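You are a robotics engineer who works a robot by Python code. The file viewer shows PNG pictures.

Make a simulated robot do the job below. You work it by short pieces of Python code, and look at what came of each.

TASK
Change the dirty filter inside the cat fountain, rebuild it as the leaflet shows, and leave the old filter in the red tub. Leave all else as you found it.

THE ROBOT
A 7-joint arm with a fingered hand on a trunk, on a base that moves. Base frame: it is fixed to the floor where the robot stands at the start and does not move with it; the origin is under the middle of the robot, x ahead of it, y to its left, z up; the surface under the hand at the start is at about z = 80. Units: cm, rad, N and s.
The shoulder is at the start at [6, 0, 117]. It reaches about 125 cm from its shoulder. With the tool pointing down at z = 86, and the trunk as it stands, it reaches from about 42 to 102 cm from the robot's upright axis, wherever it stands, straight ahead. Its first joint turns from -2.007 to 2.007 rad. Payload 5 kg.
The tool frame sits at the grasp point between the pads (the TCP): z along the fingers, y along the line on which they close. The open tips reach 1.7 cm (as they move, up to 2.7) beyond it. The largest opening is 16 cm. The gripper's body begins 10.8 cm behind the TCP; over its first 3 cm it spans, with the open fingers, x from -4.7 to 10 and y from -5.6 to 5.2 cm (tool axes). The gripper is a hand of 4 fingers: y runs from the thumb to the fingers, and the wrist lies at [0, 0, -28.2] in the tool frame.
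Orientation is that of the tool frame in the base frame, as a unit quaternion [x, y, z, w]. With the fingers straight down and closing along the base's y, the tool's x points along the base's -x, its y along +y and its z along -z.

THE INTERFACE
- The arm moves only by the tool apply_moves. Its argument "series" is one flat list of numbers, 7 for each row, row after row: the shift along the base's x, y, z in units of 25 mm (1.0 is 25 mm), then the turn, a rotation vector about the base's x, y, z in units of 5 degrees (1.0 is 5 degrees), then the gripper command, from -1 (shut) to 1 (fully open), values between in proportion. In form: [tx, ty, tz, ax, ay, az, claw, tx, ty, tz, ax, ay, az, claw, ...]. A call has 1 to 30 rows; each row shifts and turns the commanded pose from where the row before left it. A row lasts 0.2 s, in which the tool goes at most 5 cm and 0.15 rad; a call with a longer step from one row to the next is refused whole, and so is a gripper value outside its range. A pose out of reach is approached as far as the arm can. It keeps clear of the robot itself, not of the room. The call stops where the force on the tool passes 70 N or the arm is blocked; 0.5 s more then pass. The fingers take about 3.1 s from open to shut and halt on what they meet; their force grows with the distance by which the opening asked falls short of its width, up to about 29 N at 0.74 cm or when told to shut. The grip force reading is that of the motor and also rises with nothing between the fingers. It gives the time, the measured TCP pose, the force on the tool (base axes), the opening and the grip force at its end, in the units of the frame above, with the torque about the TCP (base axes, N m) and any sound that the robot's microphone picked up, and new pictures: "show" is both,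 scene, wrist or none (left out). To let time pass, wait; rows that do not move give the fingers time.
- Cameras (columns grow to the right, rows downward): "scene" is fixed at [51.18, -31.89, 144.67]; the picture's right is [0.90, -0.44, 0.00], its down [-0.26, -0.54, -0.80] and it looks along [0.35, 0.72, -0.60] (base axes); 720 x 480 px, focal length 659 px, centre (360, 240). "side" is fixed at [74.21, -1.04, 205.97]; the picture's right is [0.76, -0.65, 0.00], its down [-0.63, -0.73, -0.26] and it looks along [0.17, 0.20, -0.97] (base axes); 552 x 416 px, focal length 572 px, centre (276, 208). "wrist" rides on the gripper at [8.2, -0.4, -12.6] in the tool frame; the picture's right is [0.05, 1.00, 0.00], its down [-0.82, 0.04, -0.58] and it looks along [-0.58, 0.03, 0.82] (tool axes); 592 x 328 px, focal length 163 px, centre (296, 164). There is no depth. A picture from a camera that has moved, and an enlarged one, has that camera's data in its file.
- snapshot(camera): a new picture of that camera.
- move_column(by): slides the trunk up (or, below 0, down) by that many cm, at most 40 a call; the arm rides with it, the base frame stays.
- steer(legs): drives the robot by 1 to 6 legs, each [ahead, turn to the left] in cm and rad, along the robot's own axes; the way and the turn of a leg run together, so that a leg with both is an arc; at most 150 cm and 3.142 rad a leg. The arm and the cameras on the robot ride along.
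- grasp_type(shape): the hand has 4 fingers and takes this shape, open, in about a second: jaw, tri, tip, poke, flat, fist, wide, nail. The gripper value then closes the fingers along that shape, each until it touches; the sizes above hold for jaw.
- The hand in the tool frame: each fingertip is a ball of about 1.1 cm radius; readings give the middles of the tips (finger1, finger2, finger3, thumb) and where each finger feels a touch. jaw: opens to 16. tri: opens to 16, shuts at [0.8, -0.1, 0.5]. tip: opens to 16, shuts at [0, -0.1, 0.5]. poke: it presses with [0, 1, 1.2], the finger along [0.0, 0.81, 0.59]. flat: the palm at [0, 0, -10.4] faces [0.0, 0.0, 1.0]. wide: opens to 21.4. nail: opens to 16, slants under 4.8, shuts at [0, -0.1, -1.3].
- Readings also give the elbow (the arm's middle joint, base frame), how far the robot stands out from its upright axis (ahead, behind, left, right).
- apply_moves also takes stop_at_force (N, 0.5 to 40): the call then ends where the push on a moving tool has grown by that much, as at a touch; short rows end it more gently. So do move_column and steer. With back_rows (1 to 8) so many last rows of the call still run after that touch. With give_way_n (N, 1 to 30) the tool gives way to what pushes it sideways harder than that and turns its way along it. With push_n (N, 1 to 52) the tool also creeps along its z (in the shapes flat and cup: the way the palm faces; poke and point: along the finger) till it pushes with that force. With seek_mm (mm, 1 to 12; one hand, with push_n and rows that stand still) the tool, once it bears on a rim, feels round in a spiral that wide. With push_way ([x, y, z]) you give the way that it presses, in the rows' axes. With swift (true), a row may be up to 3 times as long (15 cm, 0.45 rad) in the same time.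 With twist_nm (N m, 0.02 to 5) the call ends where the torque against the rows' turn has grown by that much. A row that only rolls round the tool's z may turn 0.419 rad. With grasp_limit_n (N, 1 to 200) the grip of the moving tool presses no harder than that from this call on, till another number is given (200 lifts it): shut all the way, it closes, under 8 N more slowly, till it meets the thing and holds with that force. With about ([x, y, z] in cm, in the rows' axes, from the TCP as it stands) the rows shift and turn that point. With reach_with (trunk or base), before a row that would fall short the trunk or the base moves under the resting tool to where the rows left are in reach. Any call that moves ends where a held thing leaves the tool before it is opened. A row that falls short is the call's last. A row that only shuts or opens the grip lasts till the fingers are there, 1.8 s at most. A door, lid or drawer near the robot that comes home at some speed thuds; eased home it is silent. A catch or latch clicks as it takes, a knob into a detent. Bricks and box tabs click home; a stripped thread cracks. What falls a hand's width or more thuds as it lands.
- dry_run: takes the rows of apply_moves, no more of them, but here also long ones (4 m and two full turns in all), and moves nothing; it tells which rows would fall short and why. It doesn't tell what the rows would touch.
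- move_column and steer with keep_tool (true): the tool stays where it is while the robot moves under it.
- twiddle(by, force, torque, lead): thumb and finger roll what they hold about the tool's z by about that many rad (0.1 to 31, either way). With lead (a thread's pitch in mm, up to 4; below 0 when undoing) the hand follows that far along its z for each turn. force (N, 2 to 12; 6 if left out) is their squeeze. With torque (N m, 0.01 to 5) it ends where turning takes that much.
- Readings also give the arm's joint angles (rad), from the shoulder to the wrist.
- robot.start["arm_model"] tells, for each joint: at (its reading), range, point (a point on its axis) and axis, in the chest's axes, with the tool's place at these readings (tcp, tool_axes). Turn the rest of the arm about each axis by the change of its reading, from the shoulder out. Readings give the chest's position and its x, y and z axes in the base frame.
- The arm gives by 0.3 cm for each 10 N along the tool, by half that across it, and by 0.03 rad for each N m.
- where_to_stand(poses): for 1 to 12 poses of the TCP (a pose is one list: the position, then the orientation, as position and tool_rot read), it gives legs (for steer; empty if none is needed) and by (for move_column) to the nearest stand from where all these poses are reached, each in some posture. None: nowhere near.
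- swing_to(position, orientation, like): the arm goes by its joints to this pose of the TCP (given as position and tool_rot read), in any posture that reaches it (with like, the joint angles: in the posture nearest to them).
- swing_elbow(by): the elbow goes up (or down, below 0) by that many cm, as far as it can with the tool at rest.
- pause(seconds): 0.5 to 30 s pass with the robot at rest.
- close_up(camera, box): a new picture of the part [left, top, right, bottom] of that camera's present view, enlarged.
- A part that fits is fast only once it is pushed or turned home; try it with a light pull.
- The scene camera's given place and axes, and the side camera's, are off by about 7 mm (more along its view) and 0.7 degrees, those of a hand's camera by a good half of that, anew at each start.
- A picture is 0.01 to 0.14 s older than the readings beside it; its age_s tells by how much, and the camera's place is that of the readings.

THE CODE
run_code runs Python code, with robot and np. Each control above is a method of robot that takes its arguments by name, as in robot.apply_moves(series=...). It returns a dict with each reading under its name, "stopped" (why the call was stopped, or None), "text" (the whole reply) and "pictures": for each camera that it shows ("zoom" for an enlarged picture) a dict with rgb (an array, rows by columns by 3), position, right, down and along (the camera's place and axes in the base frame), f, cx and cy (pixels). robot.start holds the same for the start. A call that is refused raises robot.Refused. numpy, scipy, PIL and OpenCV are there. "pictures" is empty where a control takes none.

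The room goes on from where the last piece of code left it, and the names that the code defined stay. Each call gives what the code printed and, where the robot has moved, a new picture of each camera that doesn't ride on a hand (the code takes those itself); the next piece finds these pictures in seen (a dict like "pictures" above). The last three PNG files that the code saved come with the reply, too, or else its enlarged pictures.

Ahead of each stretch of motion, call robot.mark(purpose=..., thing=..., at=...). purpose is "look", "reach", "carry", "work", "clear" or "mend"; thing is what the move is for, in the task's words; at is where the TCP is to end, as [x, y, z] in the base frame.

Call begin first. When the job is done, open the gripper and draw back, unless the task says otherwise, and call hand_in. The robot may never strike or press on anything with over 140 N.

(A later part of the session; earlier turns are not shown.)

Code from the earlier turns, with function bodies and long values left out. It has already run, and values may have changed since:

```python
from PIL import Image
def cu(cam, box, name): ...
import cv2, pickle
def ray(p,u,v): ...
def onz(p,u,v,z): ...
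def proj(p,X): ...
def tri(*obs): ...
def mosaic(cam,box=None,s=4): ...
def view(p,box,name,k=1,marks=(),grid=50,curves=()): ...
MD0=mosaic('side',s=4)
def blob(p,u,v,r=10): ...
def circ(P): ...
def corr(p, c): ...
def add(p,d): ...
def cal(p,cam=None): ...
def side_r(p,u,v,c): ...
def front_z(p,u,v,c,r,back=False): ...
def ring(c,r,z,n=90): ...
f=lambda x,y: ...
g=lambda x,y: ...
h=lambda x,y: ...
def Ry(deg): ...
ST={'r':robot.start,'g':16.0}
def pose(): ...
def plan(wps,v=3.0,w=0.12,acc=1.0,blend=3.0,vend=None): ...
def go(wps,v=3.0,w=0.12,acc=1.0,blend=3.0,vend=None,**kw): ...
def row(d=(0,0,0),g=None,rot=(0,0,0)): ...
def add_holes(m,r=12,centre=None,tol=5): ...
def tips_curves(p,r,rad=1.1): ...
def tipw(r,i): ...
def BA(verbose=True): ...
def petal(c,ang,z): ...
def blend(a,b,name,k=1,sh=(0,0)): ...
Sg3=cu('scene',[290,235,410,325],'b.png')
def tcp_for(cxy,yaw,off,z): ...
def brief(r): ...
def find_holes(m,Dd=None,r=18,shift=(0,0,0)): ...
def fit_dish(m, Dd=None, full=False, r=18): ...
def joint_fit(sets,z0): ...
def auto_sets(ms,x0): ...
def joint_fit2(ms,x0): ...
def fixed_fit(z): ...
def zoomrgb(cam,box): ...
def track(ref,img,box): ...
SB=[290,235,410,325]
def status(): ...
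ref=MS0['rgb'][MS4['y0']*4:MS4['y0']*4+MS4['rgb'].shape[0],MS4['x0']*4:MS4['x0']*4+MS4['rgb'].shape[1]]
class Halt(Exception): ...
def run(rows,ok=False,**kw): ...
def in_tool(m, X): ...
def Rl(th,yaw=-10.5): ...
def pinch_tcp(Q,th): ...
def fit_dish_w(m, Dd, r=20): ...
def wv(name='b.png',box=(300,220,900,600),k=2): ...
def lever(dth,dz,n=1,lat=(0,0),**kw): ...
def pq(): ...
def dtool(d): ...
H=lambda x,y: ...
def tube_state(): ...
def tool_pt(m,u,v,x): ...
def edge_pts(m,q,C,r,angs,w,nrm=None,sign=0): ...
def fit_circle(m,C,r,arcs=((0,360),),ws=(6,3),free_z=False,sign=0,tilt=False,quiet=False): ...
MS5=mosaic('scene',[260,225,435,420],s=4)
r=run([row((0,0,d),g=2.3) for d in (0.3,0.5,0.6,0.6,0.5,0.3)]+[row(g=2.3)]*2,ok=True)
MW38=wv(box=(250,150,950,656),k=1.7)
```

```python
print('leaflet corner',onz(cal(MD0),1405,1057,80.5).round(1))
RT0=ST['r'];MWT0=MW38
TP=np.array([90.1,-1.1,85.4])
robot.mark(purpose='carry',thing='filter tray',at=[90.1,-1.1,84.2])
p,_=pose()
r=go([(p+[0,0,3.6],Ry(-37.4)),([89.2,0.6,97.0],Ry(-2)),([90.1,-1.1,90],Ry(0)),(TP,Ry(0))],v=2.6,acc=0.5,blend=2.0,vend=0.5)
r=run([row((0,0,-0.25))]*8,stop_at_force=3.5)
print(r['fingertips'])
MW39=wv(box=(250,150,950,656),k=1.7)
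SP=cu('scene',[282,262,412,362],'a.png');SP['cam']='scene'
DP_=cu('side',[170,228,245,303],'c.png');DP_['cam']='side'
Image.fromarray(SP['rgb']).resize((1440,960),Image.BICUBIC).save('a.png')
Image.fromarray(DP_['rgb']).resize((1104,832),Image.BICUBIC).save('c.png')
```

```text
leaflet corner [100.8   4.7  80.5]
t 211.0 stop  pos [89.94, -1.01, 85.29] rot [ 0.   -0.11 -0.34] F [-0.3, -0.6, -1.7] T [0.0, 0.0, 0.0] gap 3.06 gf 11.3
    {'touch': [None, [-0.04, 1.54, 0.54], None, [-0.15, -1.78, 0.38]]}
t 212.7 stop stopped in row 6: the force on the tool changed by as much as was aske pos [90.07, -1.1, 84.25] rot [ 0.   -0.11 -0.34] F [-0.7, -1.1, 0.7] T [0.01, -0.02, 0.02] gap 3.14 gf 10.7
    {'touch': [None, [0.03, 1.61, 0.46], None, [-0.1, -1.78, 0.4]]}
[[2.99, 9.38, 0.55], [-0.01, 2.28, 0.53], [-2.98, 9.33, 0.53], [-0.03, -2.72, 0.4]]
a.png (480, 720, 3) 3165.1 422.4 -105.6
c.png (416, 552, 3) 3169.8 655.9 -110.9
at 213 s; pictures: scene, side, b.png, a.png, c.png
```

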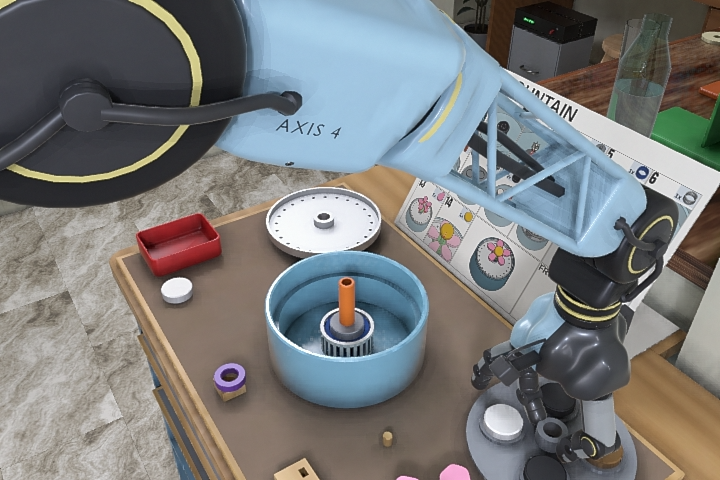

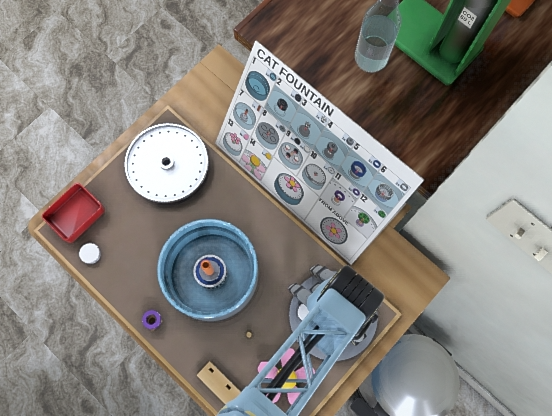

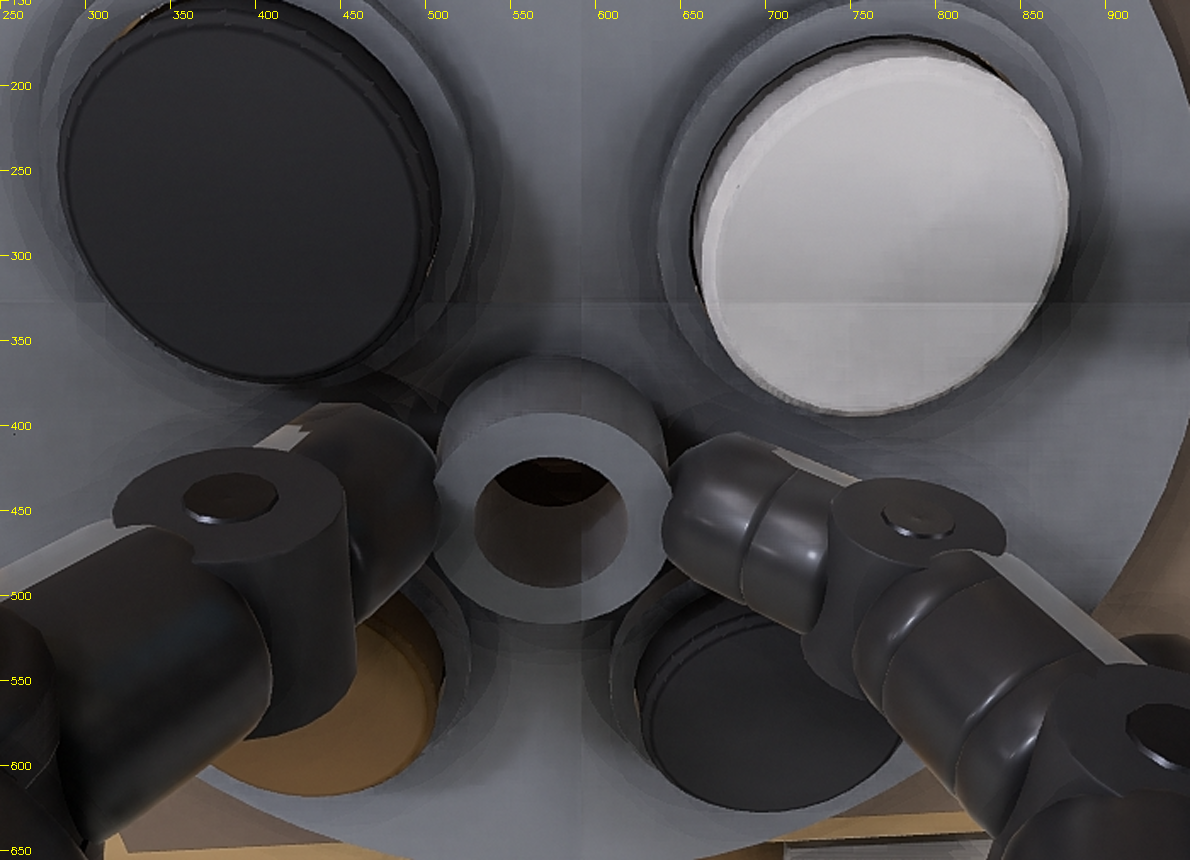

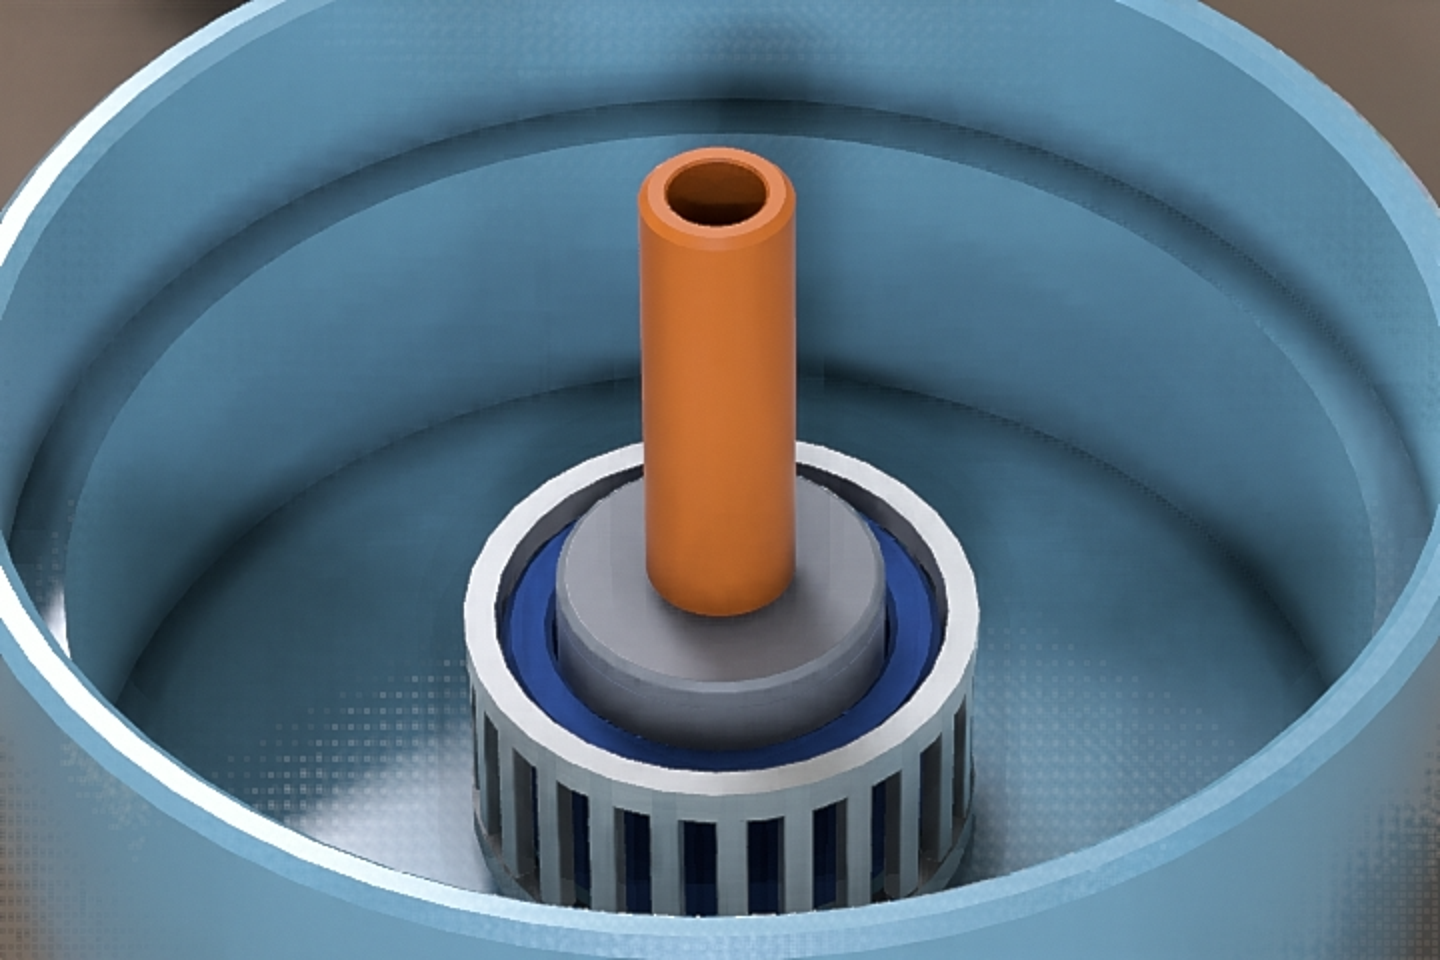

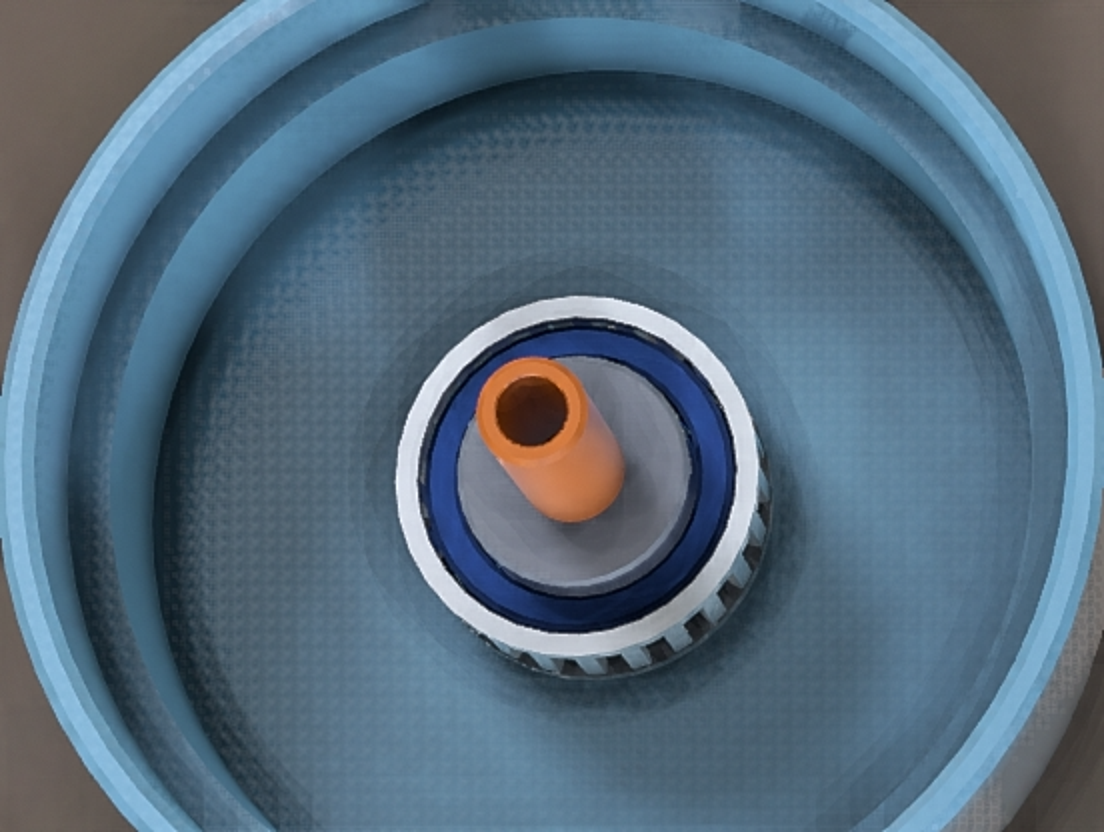

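```python
MS=mosaic('scene',None,s=2); view(MS,[0,0,1440,960],'a.png',k=1)
MD=mosaic('side',None,s=2); view(MD,[0,0,1104,832],'b.png',k=1)
MW=mosaic('wrist',None,s=2); view(MW,[0,0,1184,656],'c.png',k=1)
print(ST['r']['text'])
```

```text
t: 212.7
position: [90.07, -1.1, 84.25]
tool_rot: [0.003, 1.0, 0.0, 0.001]
wrist_force: [-0.7, -1.1, 0.7]
torque: [0.01, -0.02, 0.02]
finger_gap: 3.14
grasp_force: 10.7
shape: tip
fingertips: [[2.99, 9.38, 0.55], [-0.01, 2.28, 0.53], [-2.98, 9.33, 0.53], [-0.03, -2.72, 0.4]]
touch: [-, [0.03, 1.61, 0.46], -, [-0.1, -1.78, 0.4]]
joint angles: [0.159, 1.068, 0.274, 1.197, -0.305, 0.913, -1.401]
elbow: [51.4, -5.9, 137.27]
joints allow a turn about the tool's z of: [5.061, -1.92]
trunk travel left (down, up): [-52.5, 46.5]
robot x, y, heading: [0.31, -0.13, 0.002]
stands out: [96.0, 31.0, 35.0, 35.0]
chest position: [0.13, 0.04, 117.03]
chest axes: [[1.0, 0.0, -0.0002], [0.0, 1.0, 0.0], [0.0002, 0.0, 1.0]]
stopped in row 6: the force on the tool changed by as much as was asked; the commanded pose now lies on the row's line, as far along as the tool got
at 213 s; pictures: a.png, b.png, c.png
```

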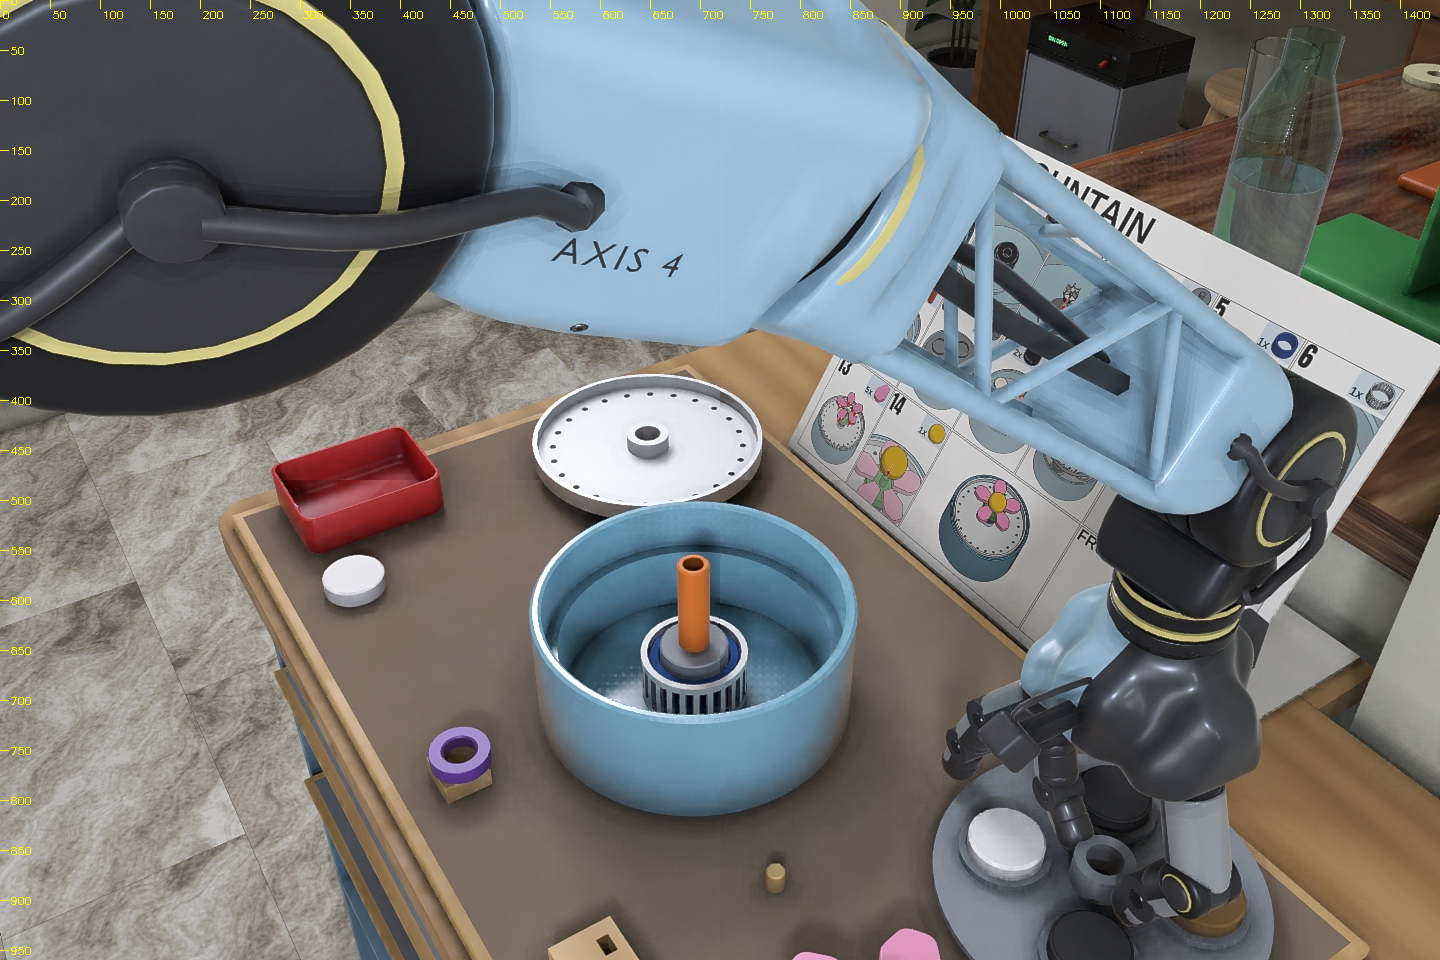

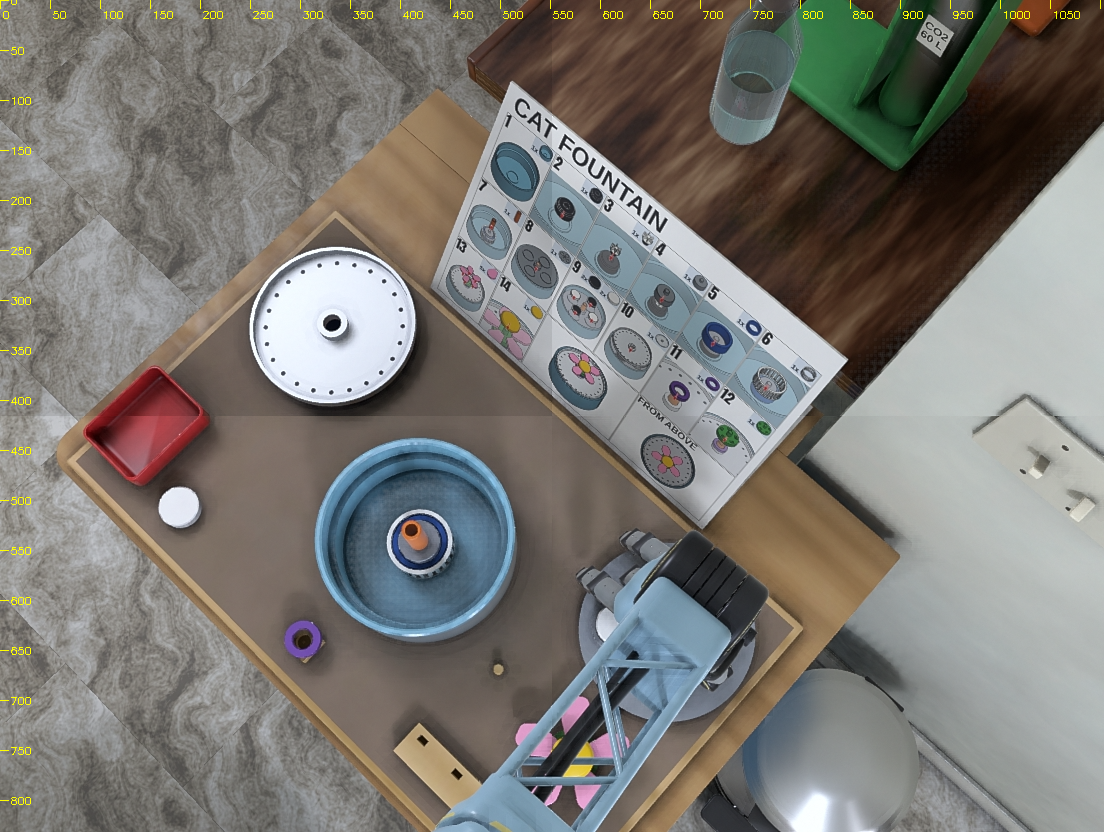

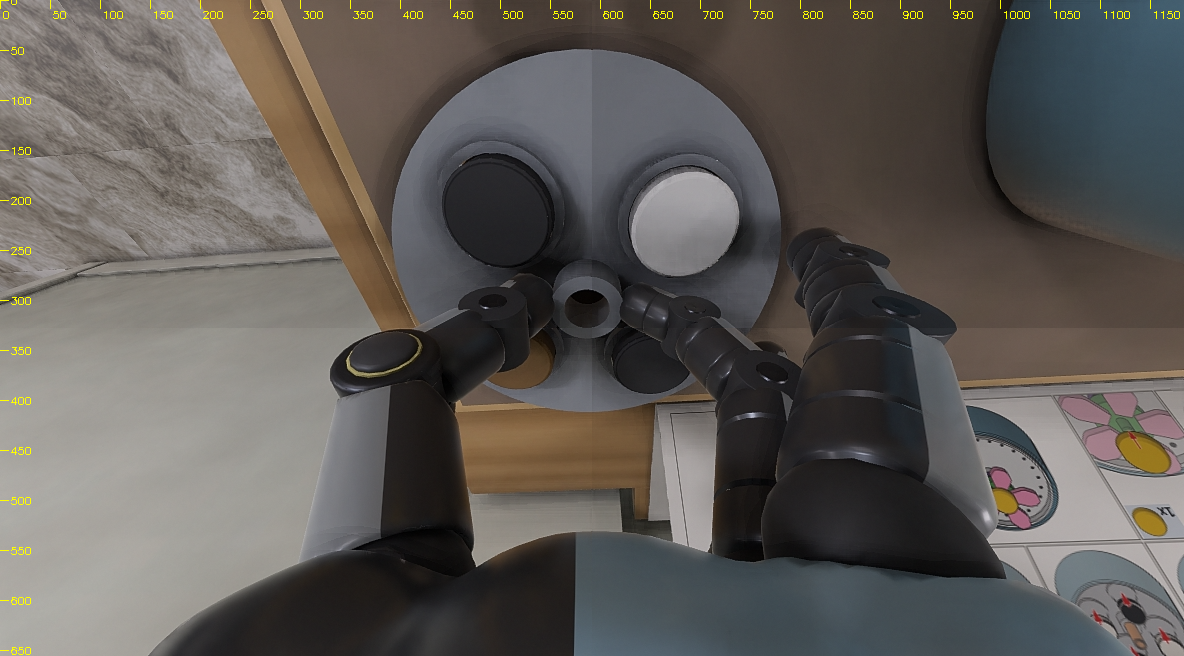

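```python
a=robot.close_up(camera='scene',box=[300,265,390,365])['pictures']['zoom'];Image.fromarray(a['rgb']).resize((a['rgb'].shape[1]*2,a['rgb'].shape[0]*2),Image.BICUBIC).save('a.png')
b=robot.close_up(camera='side',box=[170,240,250,300])['pictures']['zoom'];Image.fromarray(b['rgb']).resize((b['rgb'].shape[1]*2,b['rgb'].shape[0]*2),Image.BICUBIC).save('b.png')
m=mosaic('side',[215,60,425,250],s=6);print(m['rgb'].shape);Image.fromarray(m['rgb']).save('c.png')
```

```text
(1248, 1656, 3)
at 213 s; pictures: a.png, b.png, c.png
```

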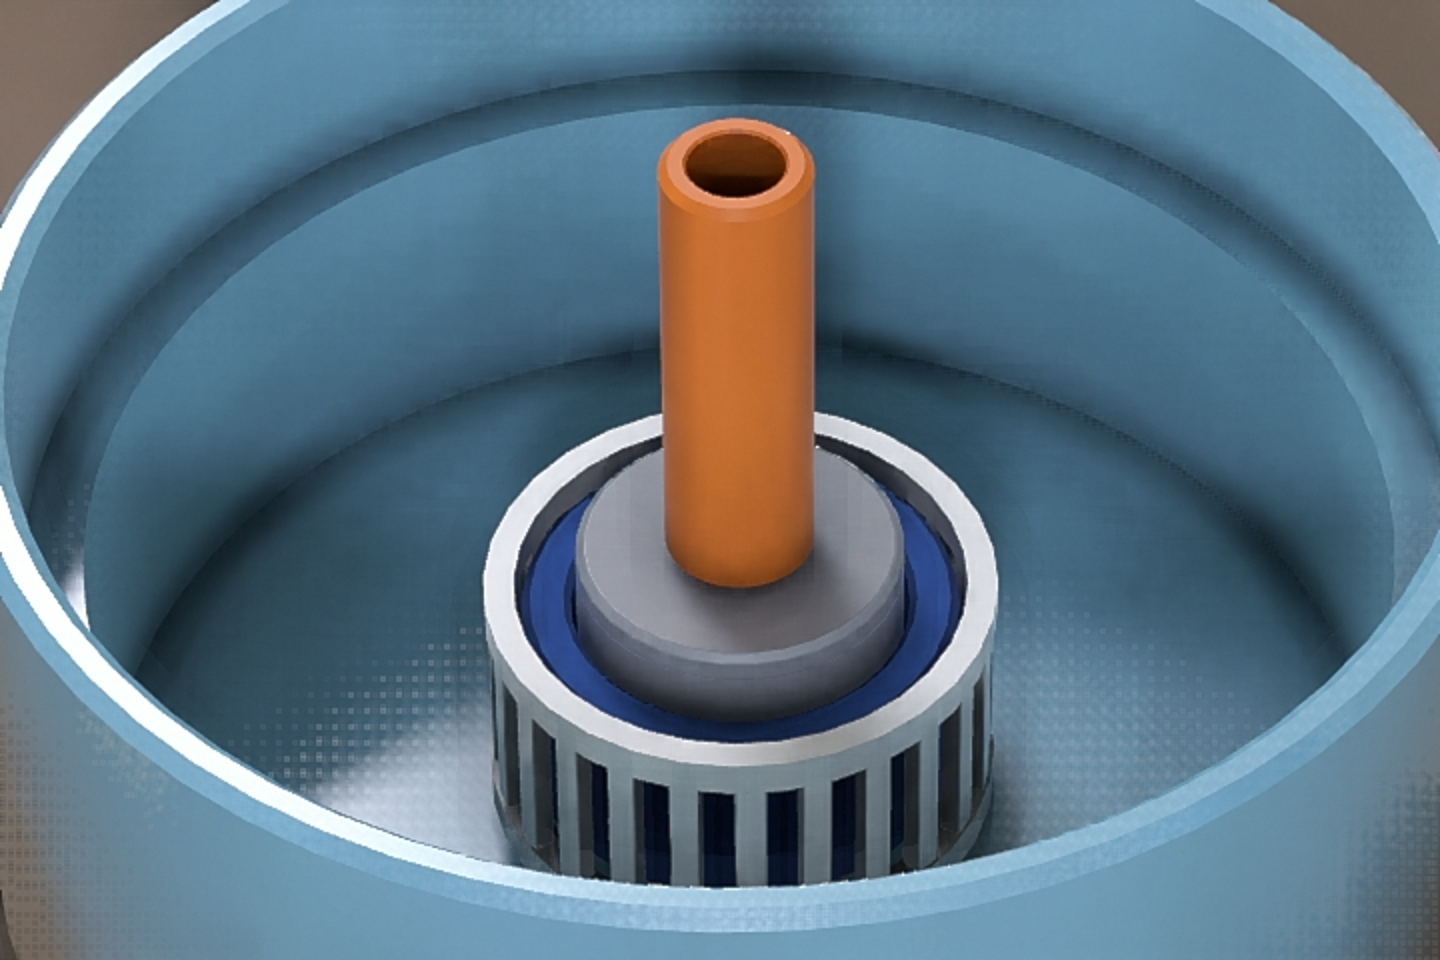

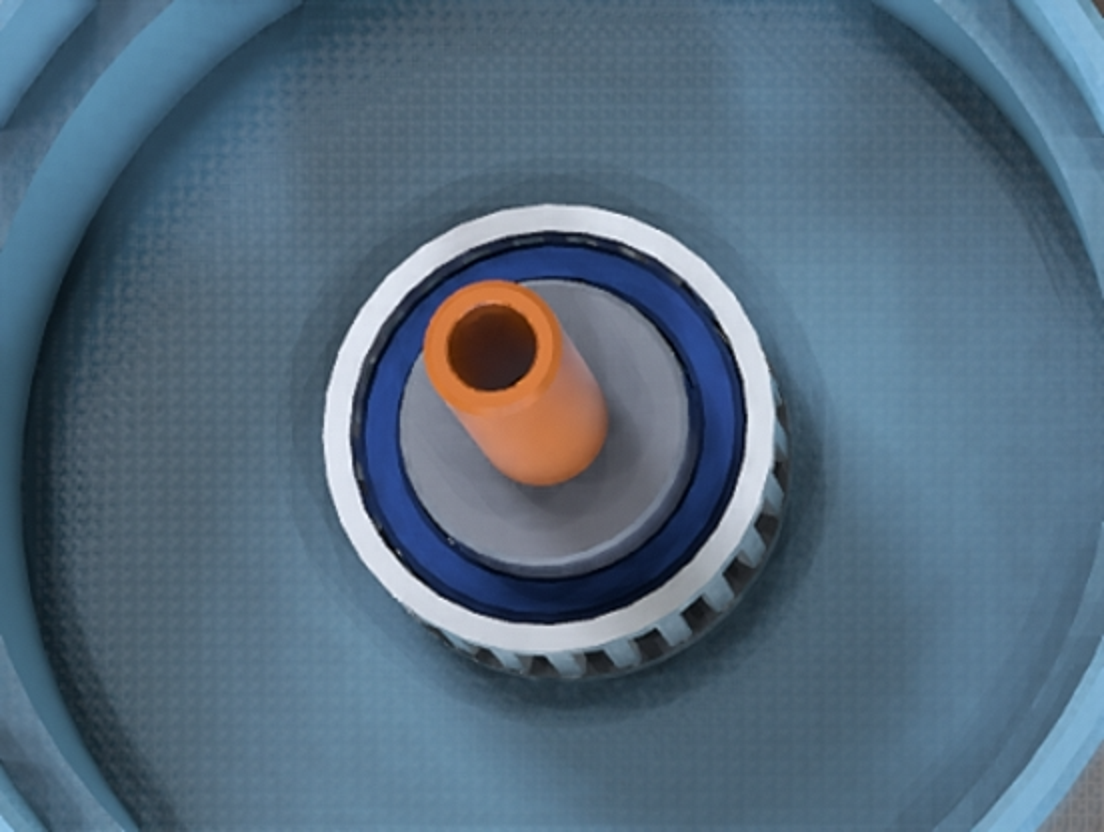

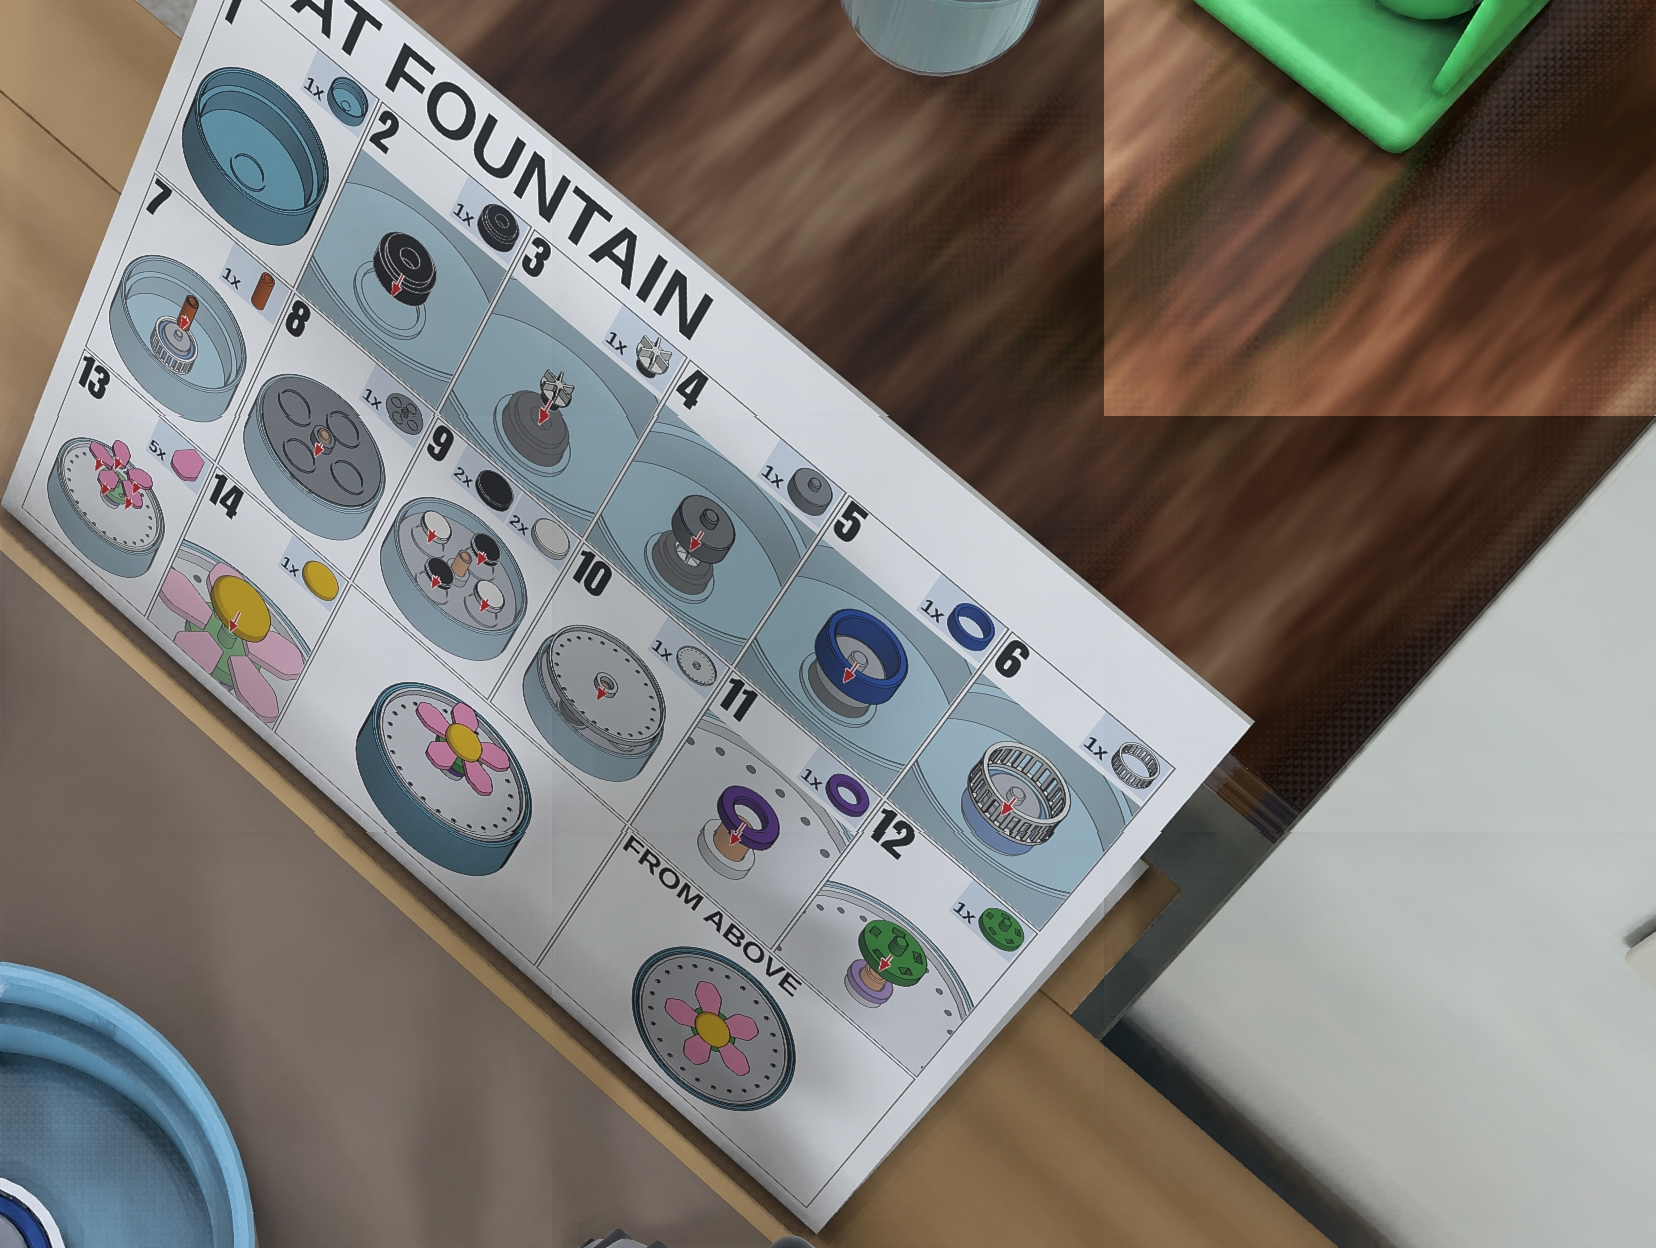

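```python
L=[]
for k,v in list(globals().items()):
    if isinstance(v,dict) and 'rgb' in v:
        L.append(k);print(k,v.get('cam'),v['rgb'].shape,v.get('x0'),v.get('y0'),v.get('s'),np.round(v['position'],1),round(v['f']))
    elif isinstance(v,np.ndarray) and v.ndim==3: print('arr',k,v.shape)
```

```text
a None (480, 720, 3) None None None [ 51.2 -31.9 144.7] 3165
b None (416, 552, 3) None None None [ 74.2  -1.  206. ] 3943
S None (480, 720, 3) None None None [ 51.2 -31.9 144.7] 659
D None (416, 552, 3) None None None [ 74.2  -1.  206. ] 572
W None (328, 592, 3) None None None [ 62.8  13.2 120. ] 163
MS0 scene (1920, 2880, 3) 0 0 4 [ 51.2 -31.9 144.7] 2638
MD0 side (1664, 2208, 3) 0 0 4 [ 74.2  -1.  206. ] 2286
MW0 wrist (1312, 2368, 3) 0 0 4 [ 62.8  13.2 120. ] 651
m side (1248, 1656, 3) 215 60 6 [ 74.2  -1.  206. ] 3429
s_ scene (1920, 2880, 3) 0 0 4 [ 50.8 -32.8 144.9] 2638
d_ side (1664, 2208, 3) 0 0 4 [ 74.5  -0.7 204.6] 2286
w_ wrist (1312, 2368, 3) 0 0 4 [ 63.1  13.4 119.9] 651
q wrist (656, 1184, 3) 150 40 4 [ 69.9  27.1 102.3] 651
MW1 wrist (1312, 2368, 3) 0 0 4 [ 67.9  23.2 113.2] 651
MS1 scene (960, 1440, 3) 250 175 4 [ 51.2 -31.9 144.7] 2638
MW2 wrist (656, 1184, 3) 150 40 4 [ 68.   23.2 107.6] 651
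Sg None (480, 720, 3) None None None [ 51.2 -31.9 144.7] 3517
MW3 wrist (656, 1184, 3) 150 40 4 [ 68.1  23.3 108.1] 651
Sg2 None (480, 720, 3) None None None [ 51.2 -31.9 144.7] 3517
MW4 wrist (656, 1184, 3) 150 40 4 [ 67.9  23.2 111.3] 651
Sg3 None (480, 720, 3) None None None [ 51.2 -31.9 144.7] 3517
p3 None (480, 720, 3) None None None [ 50.8 -32.8 144.9] 3517
MW5 wrist (656, 1184, 3) 150 40 4 [66.  -3.8 96.9] 651
MD1 side (832, 552, 3) 140 200 4 [ 74.2  -1.  206. ] 2286
MW6 wrist (656, 1184, 3) 0 0 2 [ 66.5   1.8 108.5] 326
MW7 wrist (656, 1184, 3) 150 40 4 [ 68.8  24.1 107.6] 651
MW8 wrist (656, 1184, 3) 150 40 4 [ 69.   23.4 103.6] 651
Sc None (480, 720, 3) None None None [ 51.2 -31.9 144.7] 3517
MW9 wrist (656, 1184, 3) 150 40 4 [ 69.1  23.6 107.1] 651
MS2 scene (960, 720, 3) 260 225 4 [ 51.2 -31.9 144.7] 2638
MD2 side (832, 552, 3) 140 200 4 [ 74.2  -1.  206. ] 2286
MW10 wrist (656, 1184, 3) 150 40 4 [ 69.2  23.  104.3] 651
MS3 scene (960, 720, 3) 260 225 4 [ 51.2 -31.9 144.7] 2638
MW11 wrist (656, 1184, 3) 150 40 4 [ 69.   23.2 104.4] 651
Sc2 None (480, 720, 3) None None None [ 51.2 -31.9 144.7] 3517
arr im (480, 720, 3)
MS4 scene (960, 720, 3) 260 225 4 [ 51.2 -31.9 144.7] 2638
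arr ref (960, 720, 3)
MW12 wrist (656, 1184, 3) 150 40 4 [ 69.4  23.  103.9] 651
MW13 wrist (656, 1184, 3) 150 40 4 [ 68.4  24.  106.8] 651
MW14 wrist (656, 1184, 3) 150 40 4 [ 69.1  23.7 103.5] 651
MW15 wrist (656, 1184, 3) 150 40 4 [ 69.2  23.5 103.9] 651
MW16 wrist (656, 1184, 3) 150 40 4 [ 65.7  24.1 101.8] 651
MW17 wrist (656, 1184, 3) 150 40 4 [ 65.7  23.9 101.8] 651
MW18 wrist (656, 1184, 3) 150 40 4 [ 67.9  23.5 104.3] 651
MW19 wrist (656, 1184, 3) 150 40 4 [ 65.9  23.7 105.4] 651
MW20 wrist (656, 1184, 3) 150 40 4 [50.7 23.8 96. ] 651
St None (480, 720, 3) None None None [ 51.2 -31.9 144.7] 3517
MW21 wrist (656, 1184, 3) 150 40 4 [50.8 23.8 95. ] 651
MW22 wrist (656, 1184, 3) 150 40 4 [ 69.3  23.8 105.4] 651
MW23 wrist (656, 1184, 3) 150 40 4 [ 69.   23.5 103.4] 651
MW24 wrist (656, 1184, 3) 150 40 4 [ 69.   23.5 104.6] 651
MW25 wrist (656, 1184, 3) 150 40 4 [ 68.3  23.6 106.5] 651
MW26 wrist (656, 1184, 3) 150 40 4 [ 67.9  23.8 101.3] 651
MW27 wrist (656, 1184, 3) 150 40 4 [ 67.7  23.6 101.2] 651
MW28 wrist (656, 1184, 3) 150 40 4 [ 68.   23.7 103.9] 651
MW29 wrist (656, 1184, 3) 150 40 4 [75.4 49.7 94.4] 651
SI scene (480, 720, 3) None None None [ 51.2 -31.9 144.7] 3165
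DI side (416, 552, 3) None None None [ 74.2  -1.  206. ] 2222
SF scene (480, 720, 3) None None None [ 51.2 -31.9 144.7] 6330
si scene (480, 720, 3) None None None [ 50.8 -32.8 144.9] 3165
di side (416, 552, 3) None None None [ 74.5  -0.7 204.6] 2222
sf scene (480, 720, 3) None None None [ 50.8 -32.8 144.9] 6330
d0 side (1664, 2208, 3) 0 0 4 [ 74.5  -0.7 204.6] 2286
MWd wrist (656, 1184, 3) 0 0 2 [ 74.2  45.4 107.8] 326
MW30 wrist (656, 1184, 3) 150 40 4 [ 68.2  23.3 107.9] 651
MW31 wrist (656, 1184, 3) 150 40 4 [ 67.8  23.3 107.9] 651
MW32 wrist (656, 1184, 3) 150 40 4 [ 68.1  23.8 104.4] 651
MW33 wrist (656, 1184, 3) 150 40 4 [ 68.   23.7 104.4] 651
MW34 wrist (656, 1184, 3) 150 40 4 [ 68.   23.8 104.8] 651
MW35 wrist (656, 1184, 3) 150 40 4 [ 69.6  27.2 102.4] 651
MW36 wrist (656, 1184, 3) 150 40 4 [ 69.8  27.6 101.2] 651
MS5 scene (960, 720, 3) 260 225 4 [ 51.2 -31.9 144.7] 2638
MW37 wrist (656, 1184, 3) 150 40 4 [ 69.3  27.2 103.2] 651
MW38 wrist (656, 1184, 3) 150 40 4 [ 69.3  27.2 106.1] 651
MWT0 wrist (656, 1184, 3) 150 40 4 [ 69.3  27.2 106.1] 651
MW39 wrist (656, 1184, 3) 150 40 4 [82.  -1.4 96.9] 651
SP scene (480, 720, 3) None None None [ 51.2 -31.9 144.7] 3165
DP_ side (416, 552, 3) None None None [ 74.2  -1.  206. ] 3170
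MS scene (960, 1440, 3) 0 0 2 [ 51.2 -31.9 144.7] 1319
MD side (832, 1104, 3) 0 0 2 [ 74.2  -1.  206. ] 1143
MW wrist (656, 1184, 3) 0 0 2 [82.  -1.4 96.9] 326
at 213 s; pictures: none, as the robot has not moved
```

```python
im=zoomrgb('scene',SB)
A=Sg3['rgb']
out=np.hstack([cv2.resize(A[190:400,260:420],None,fx=4,fy=4,interpolation=cv2.INTER_CUBIC),cv2.resize(im[190:400,260:420],None,fx=4,fy=4,interpolation=cv2.INTER_CUBIC)])
for y in range(0,840,40): cv2.line(out,(0,y),(1280,y),(0,255,0),1)
Image.fromarray(out).save('a.png')
Image.fromarray(np.hstack([A,im])).save('b.png')
print(track(A,im,(318,230,362,280)))
```

```text
(np.float64(-0.1), np.float64(-0.04), 0.92)
at 213 s; pictures: a.png, b.png
```

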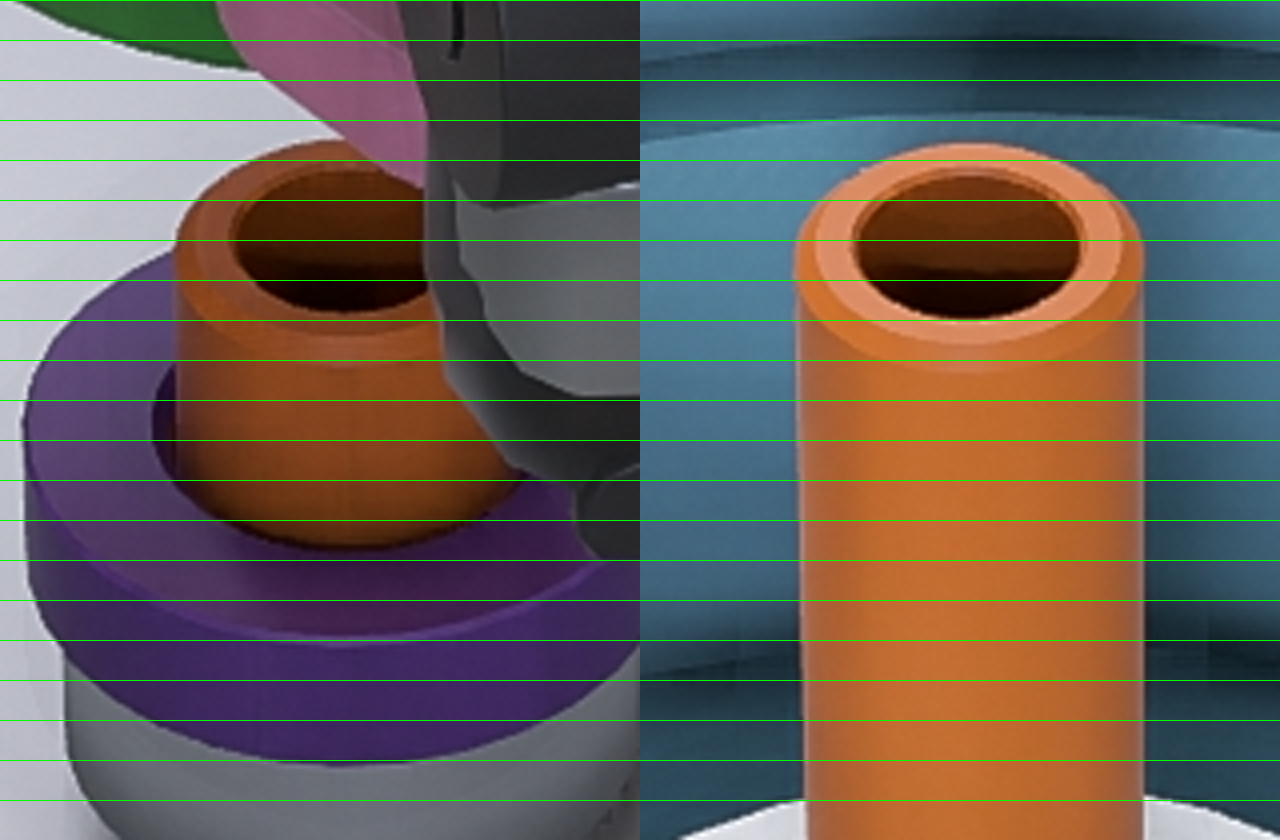

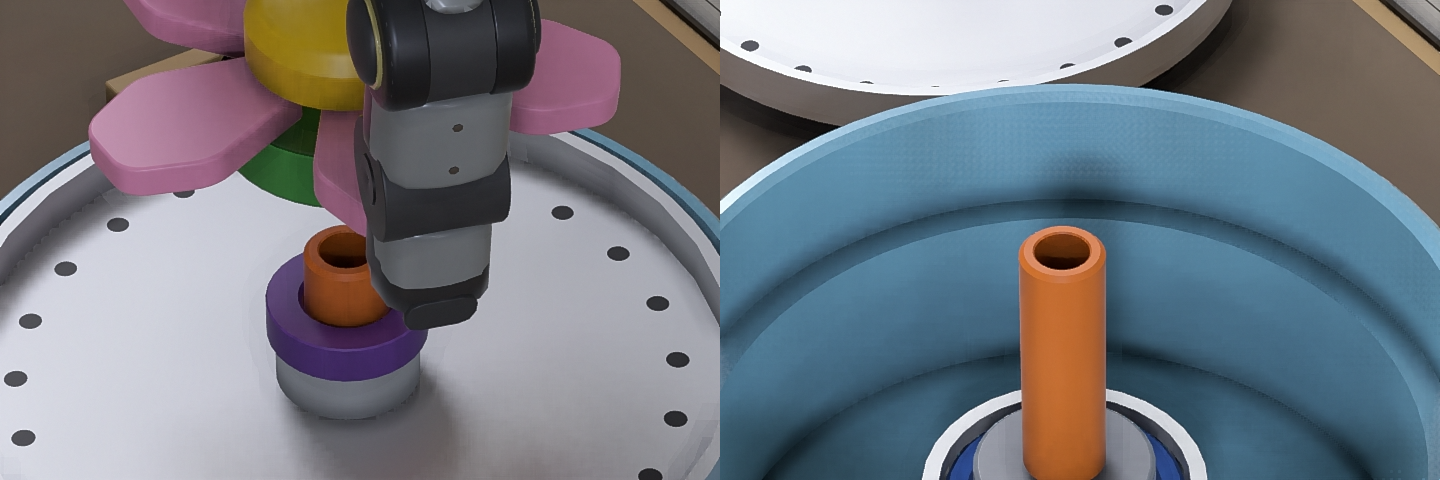

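```python
m=mosaic('wrist',[150,10,440,210],s=4);print(m['rgb'].shape,m['x0'],m['y0'])
q=cal(m)
p,R=pose()
C0=fit_circle(m,[90.05,-1.1,84.25],1.6,ws=(10,6,3))
cs=[]
for ang in (135,225,45,-45):
    C=np.array([C0[0]+5.4*np.cos(np.radians(ang)),C0[1]+5.4*np.sin(np.radians(ang)),83.75])
    cs.append(C)
th=np.linspace(0,2*np.pi,90)
circ=lambda q,C,r:np.array([proj(q,[C[0]+r*np.cos(t),C[1]+r*np.sin(t),C[2]]) for t in th])
view(m,[150,0,1050,760],'a.png',k=1.6,curves=[circ(q,C,2.05) for C in cs]+[circ(q,C0,1.6),circ(q,[C0[0],C0[1],82.35],9.3)])
```

```text
(984, 1184, 3) 150 10
   circle [90.24 -0.97 84.25] inl 0.42  ('tool', array([-0.05,  0.14,  0.08]))
at 213 s; pictures: a.png
```

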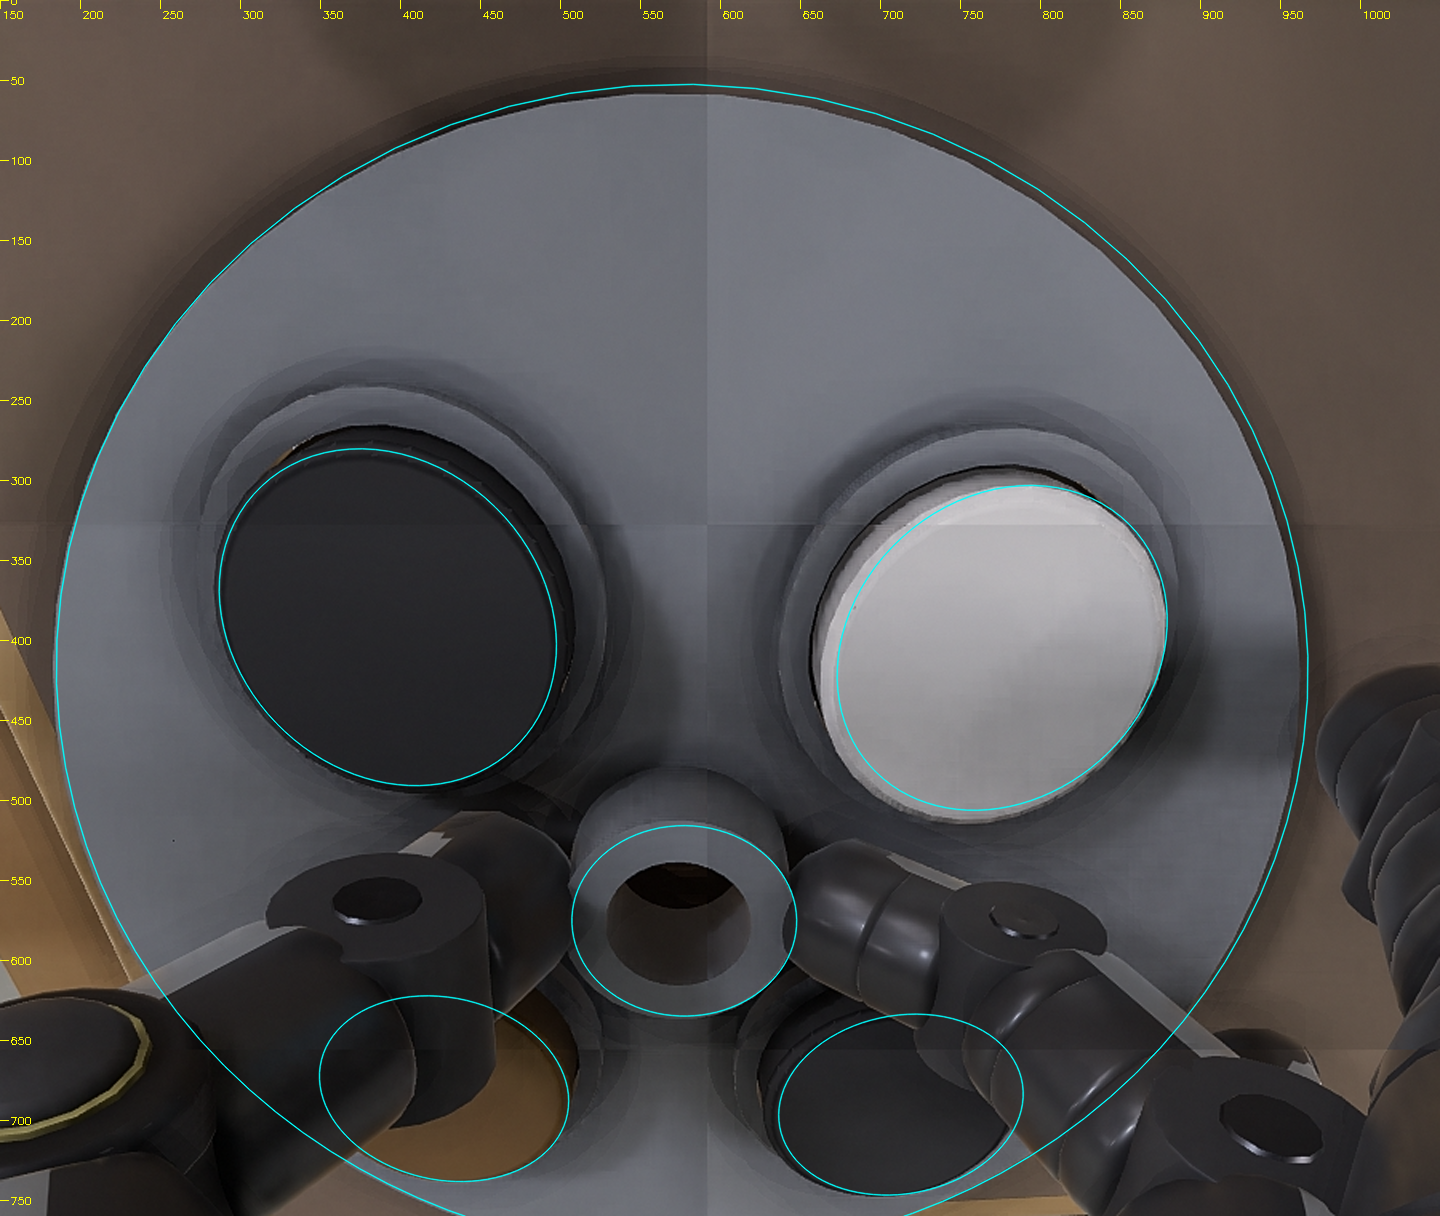

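```python
d0=cal(MD0)
view(MD0,[100,400,1750,1664],'a.png',k=0.9,grid=100,curves=[proj(d0,ring((90.15,-1.05),9.3,82.0)),proj(d0,ring((94.0,-4.85),2.2,82.0))])
```

```text
at 213 s; pictures: a.png
```

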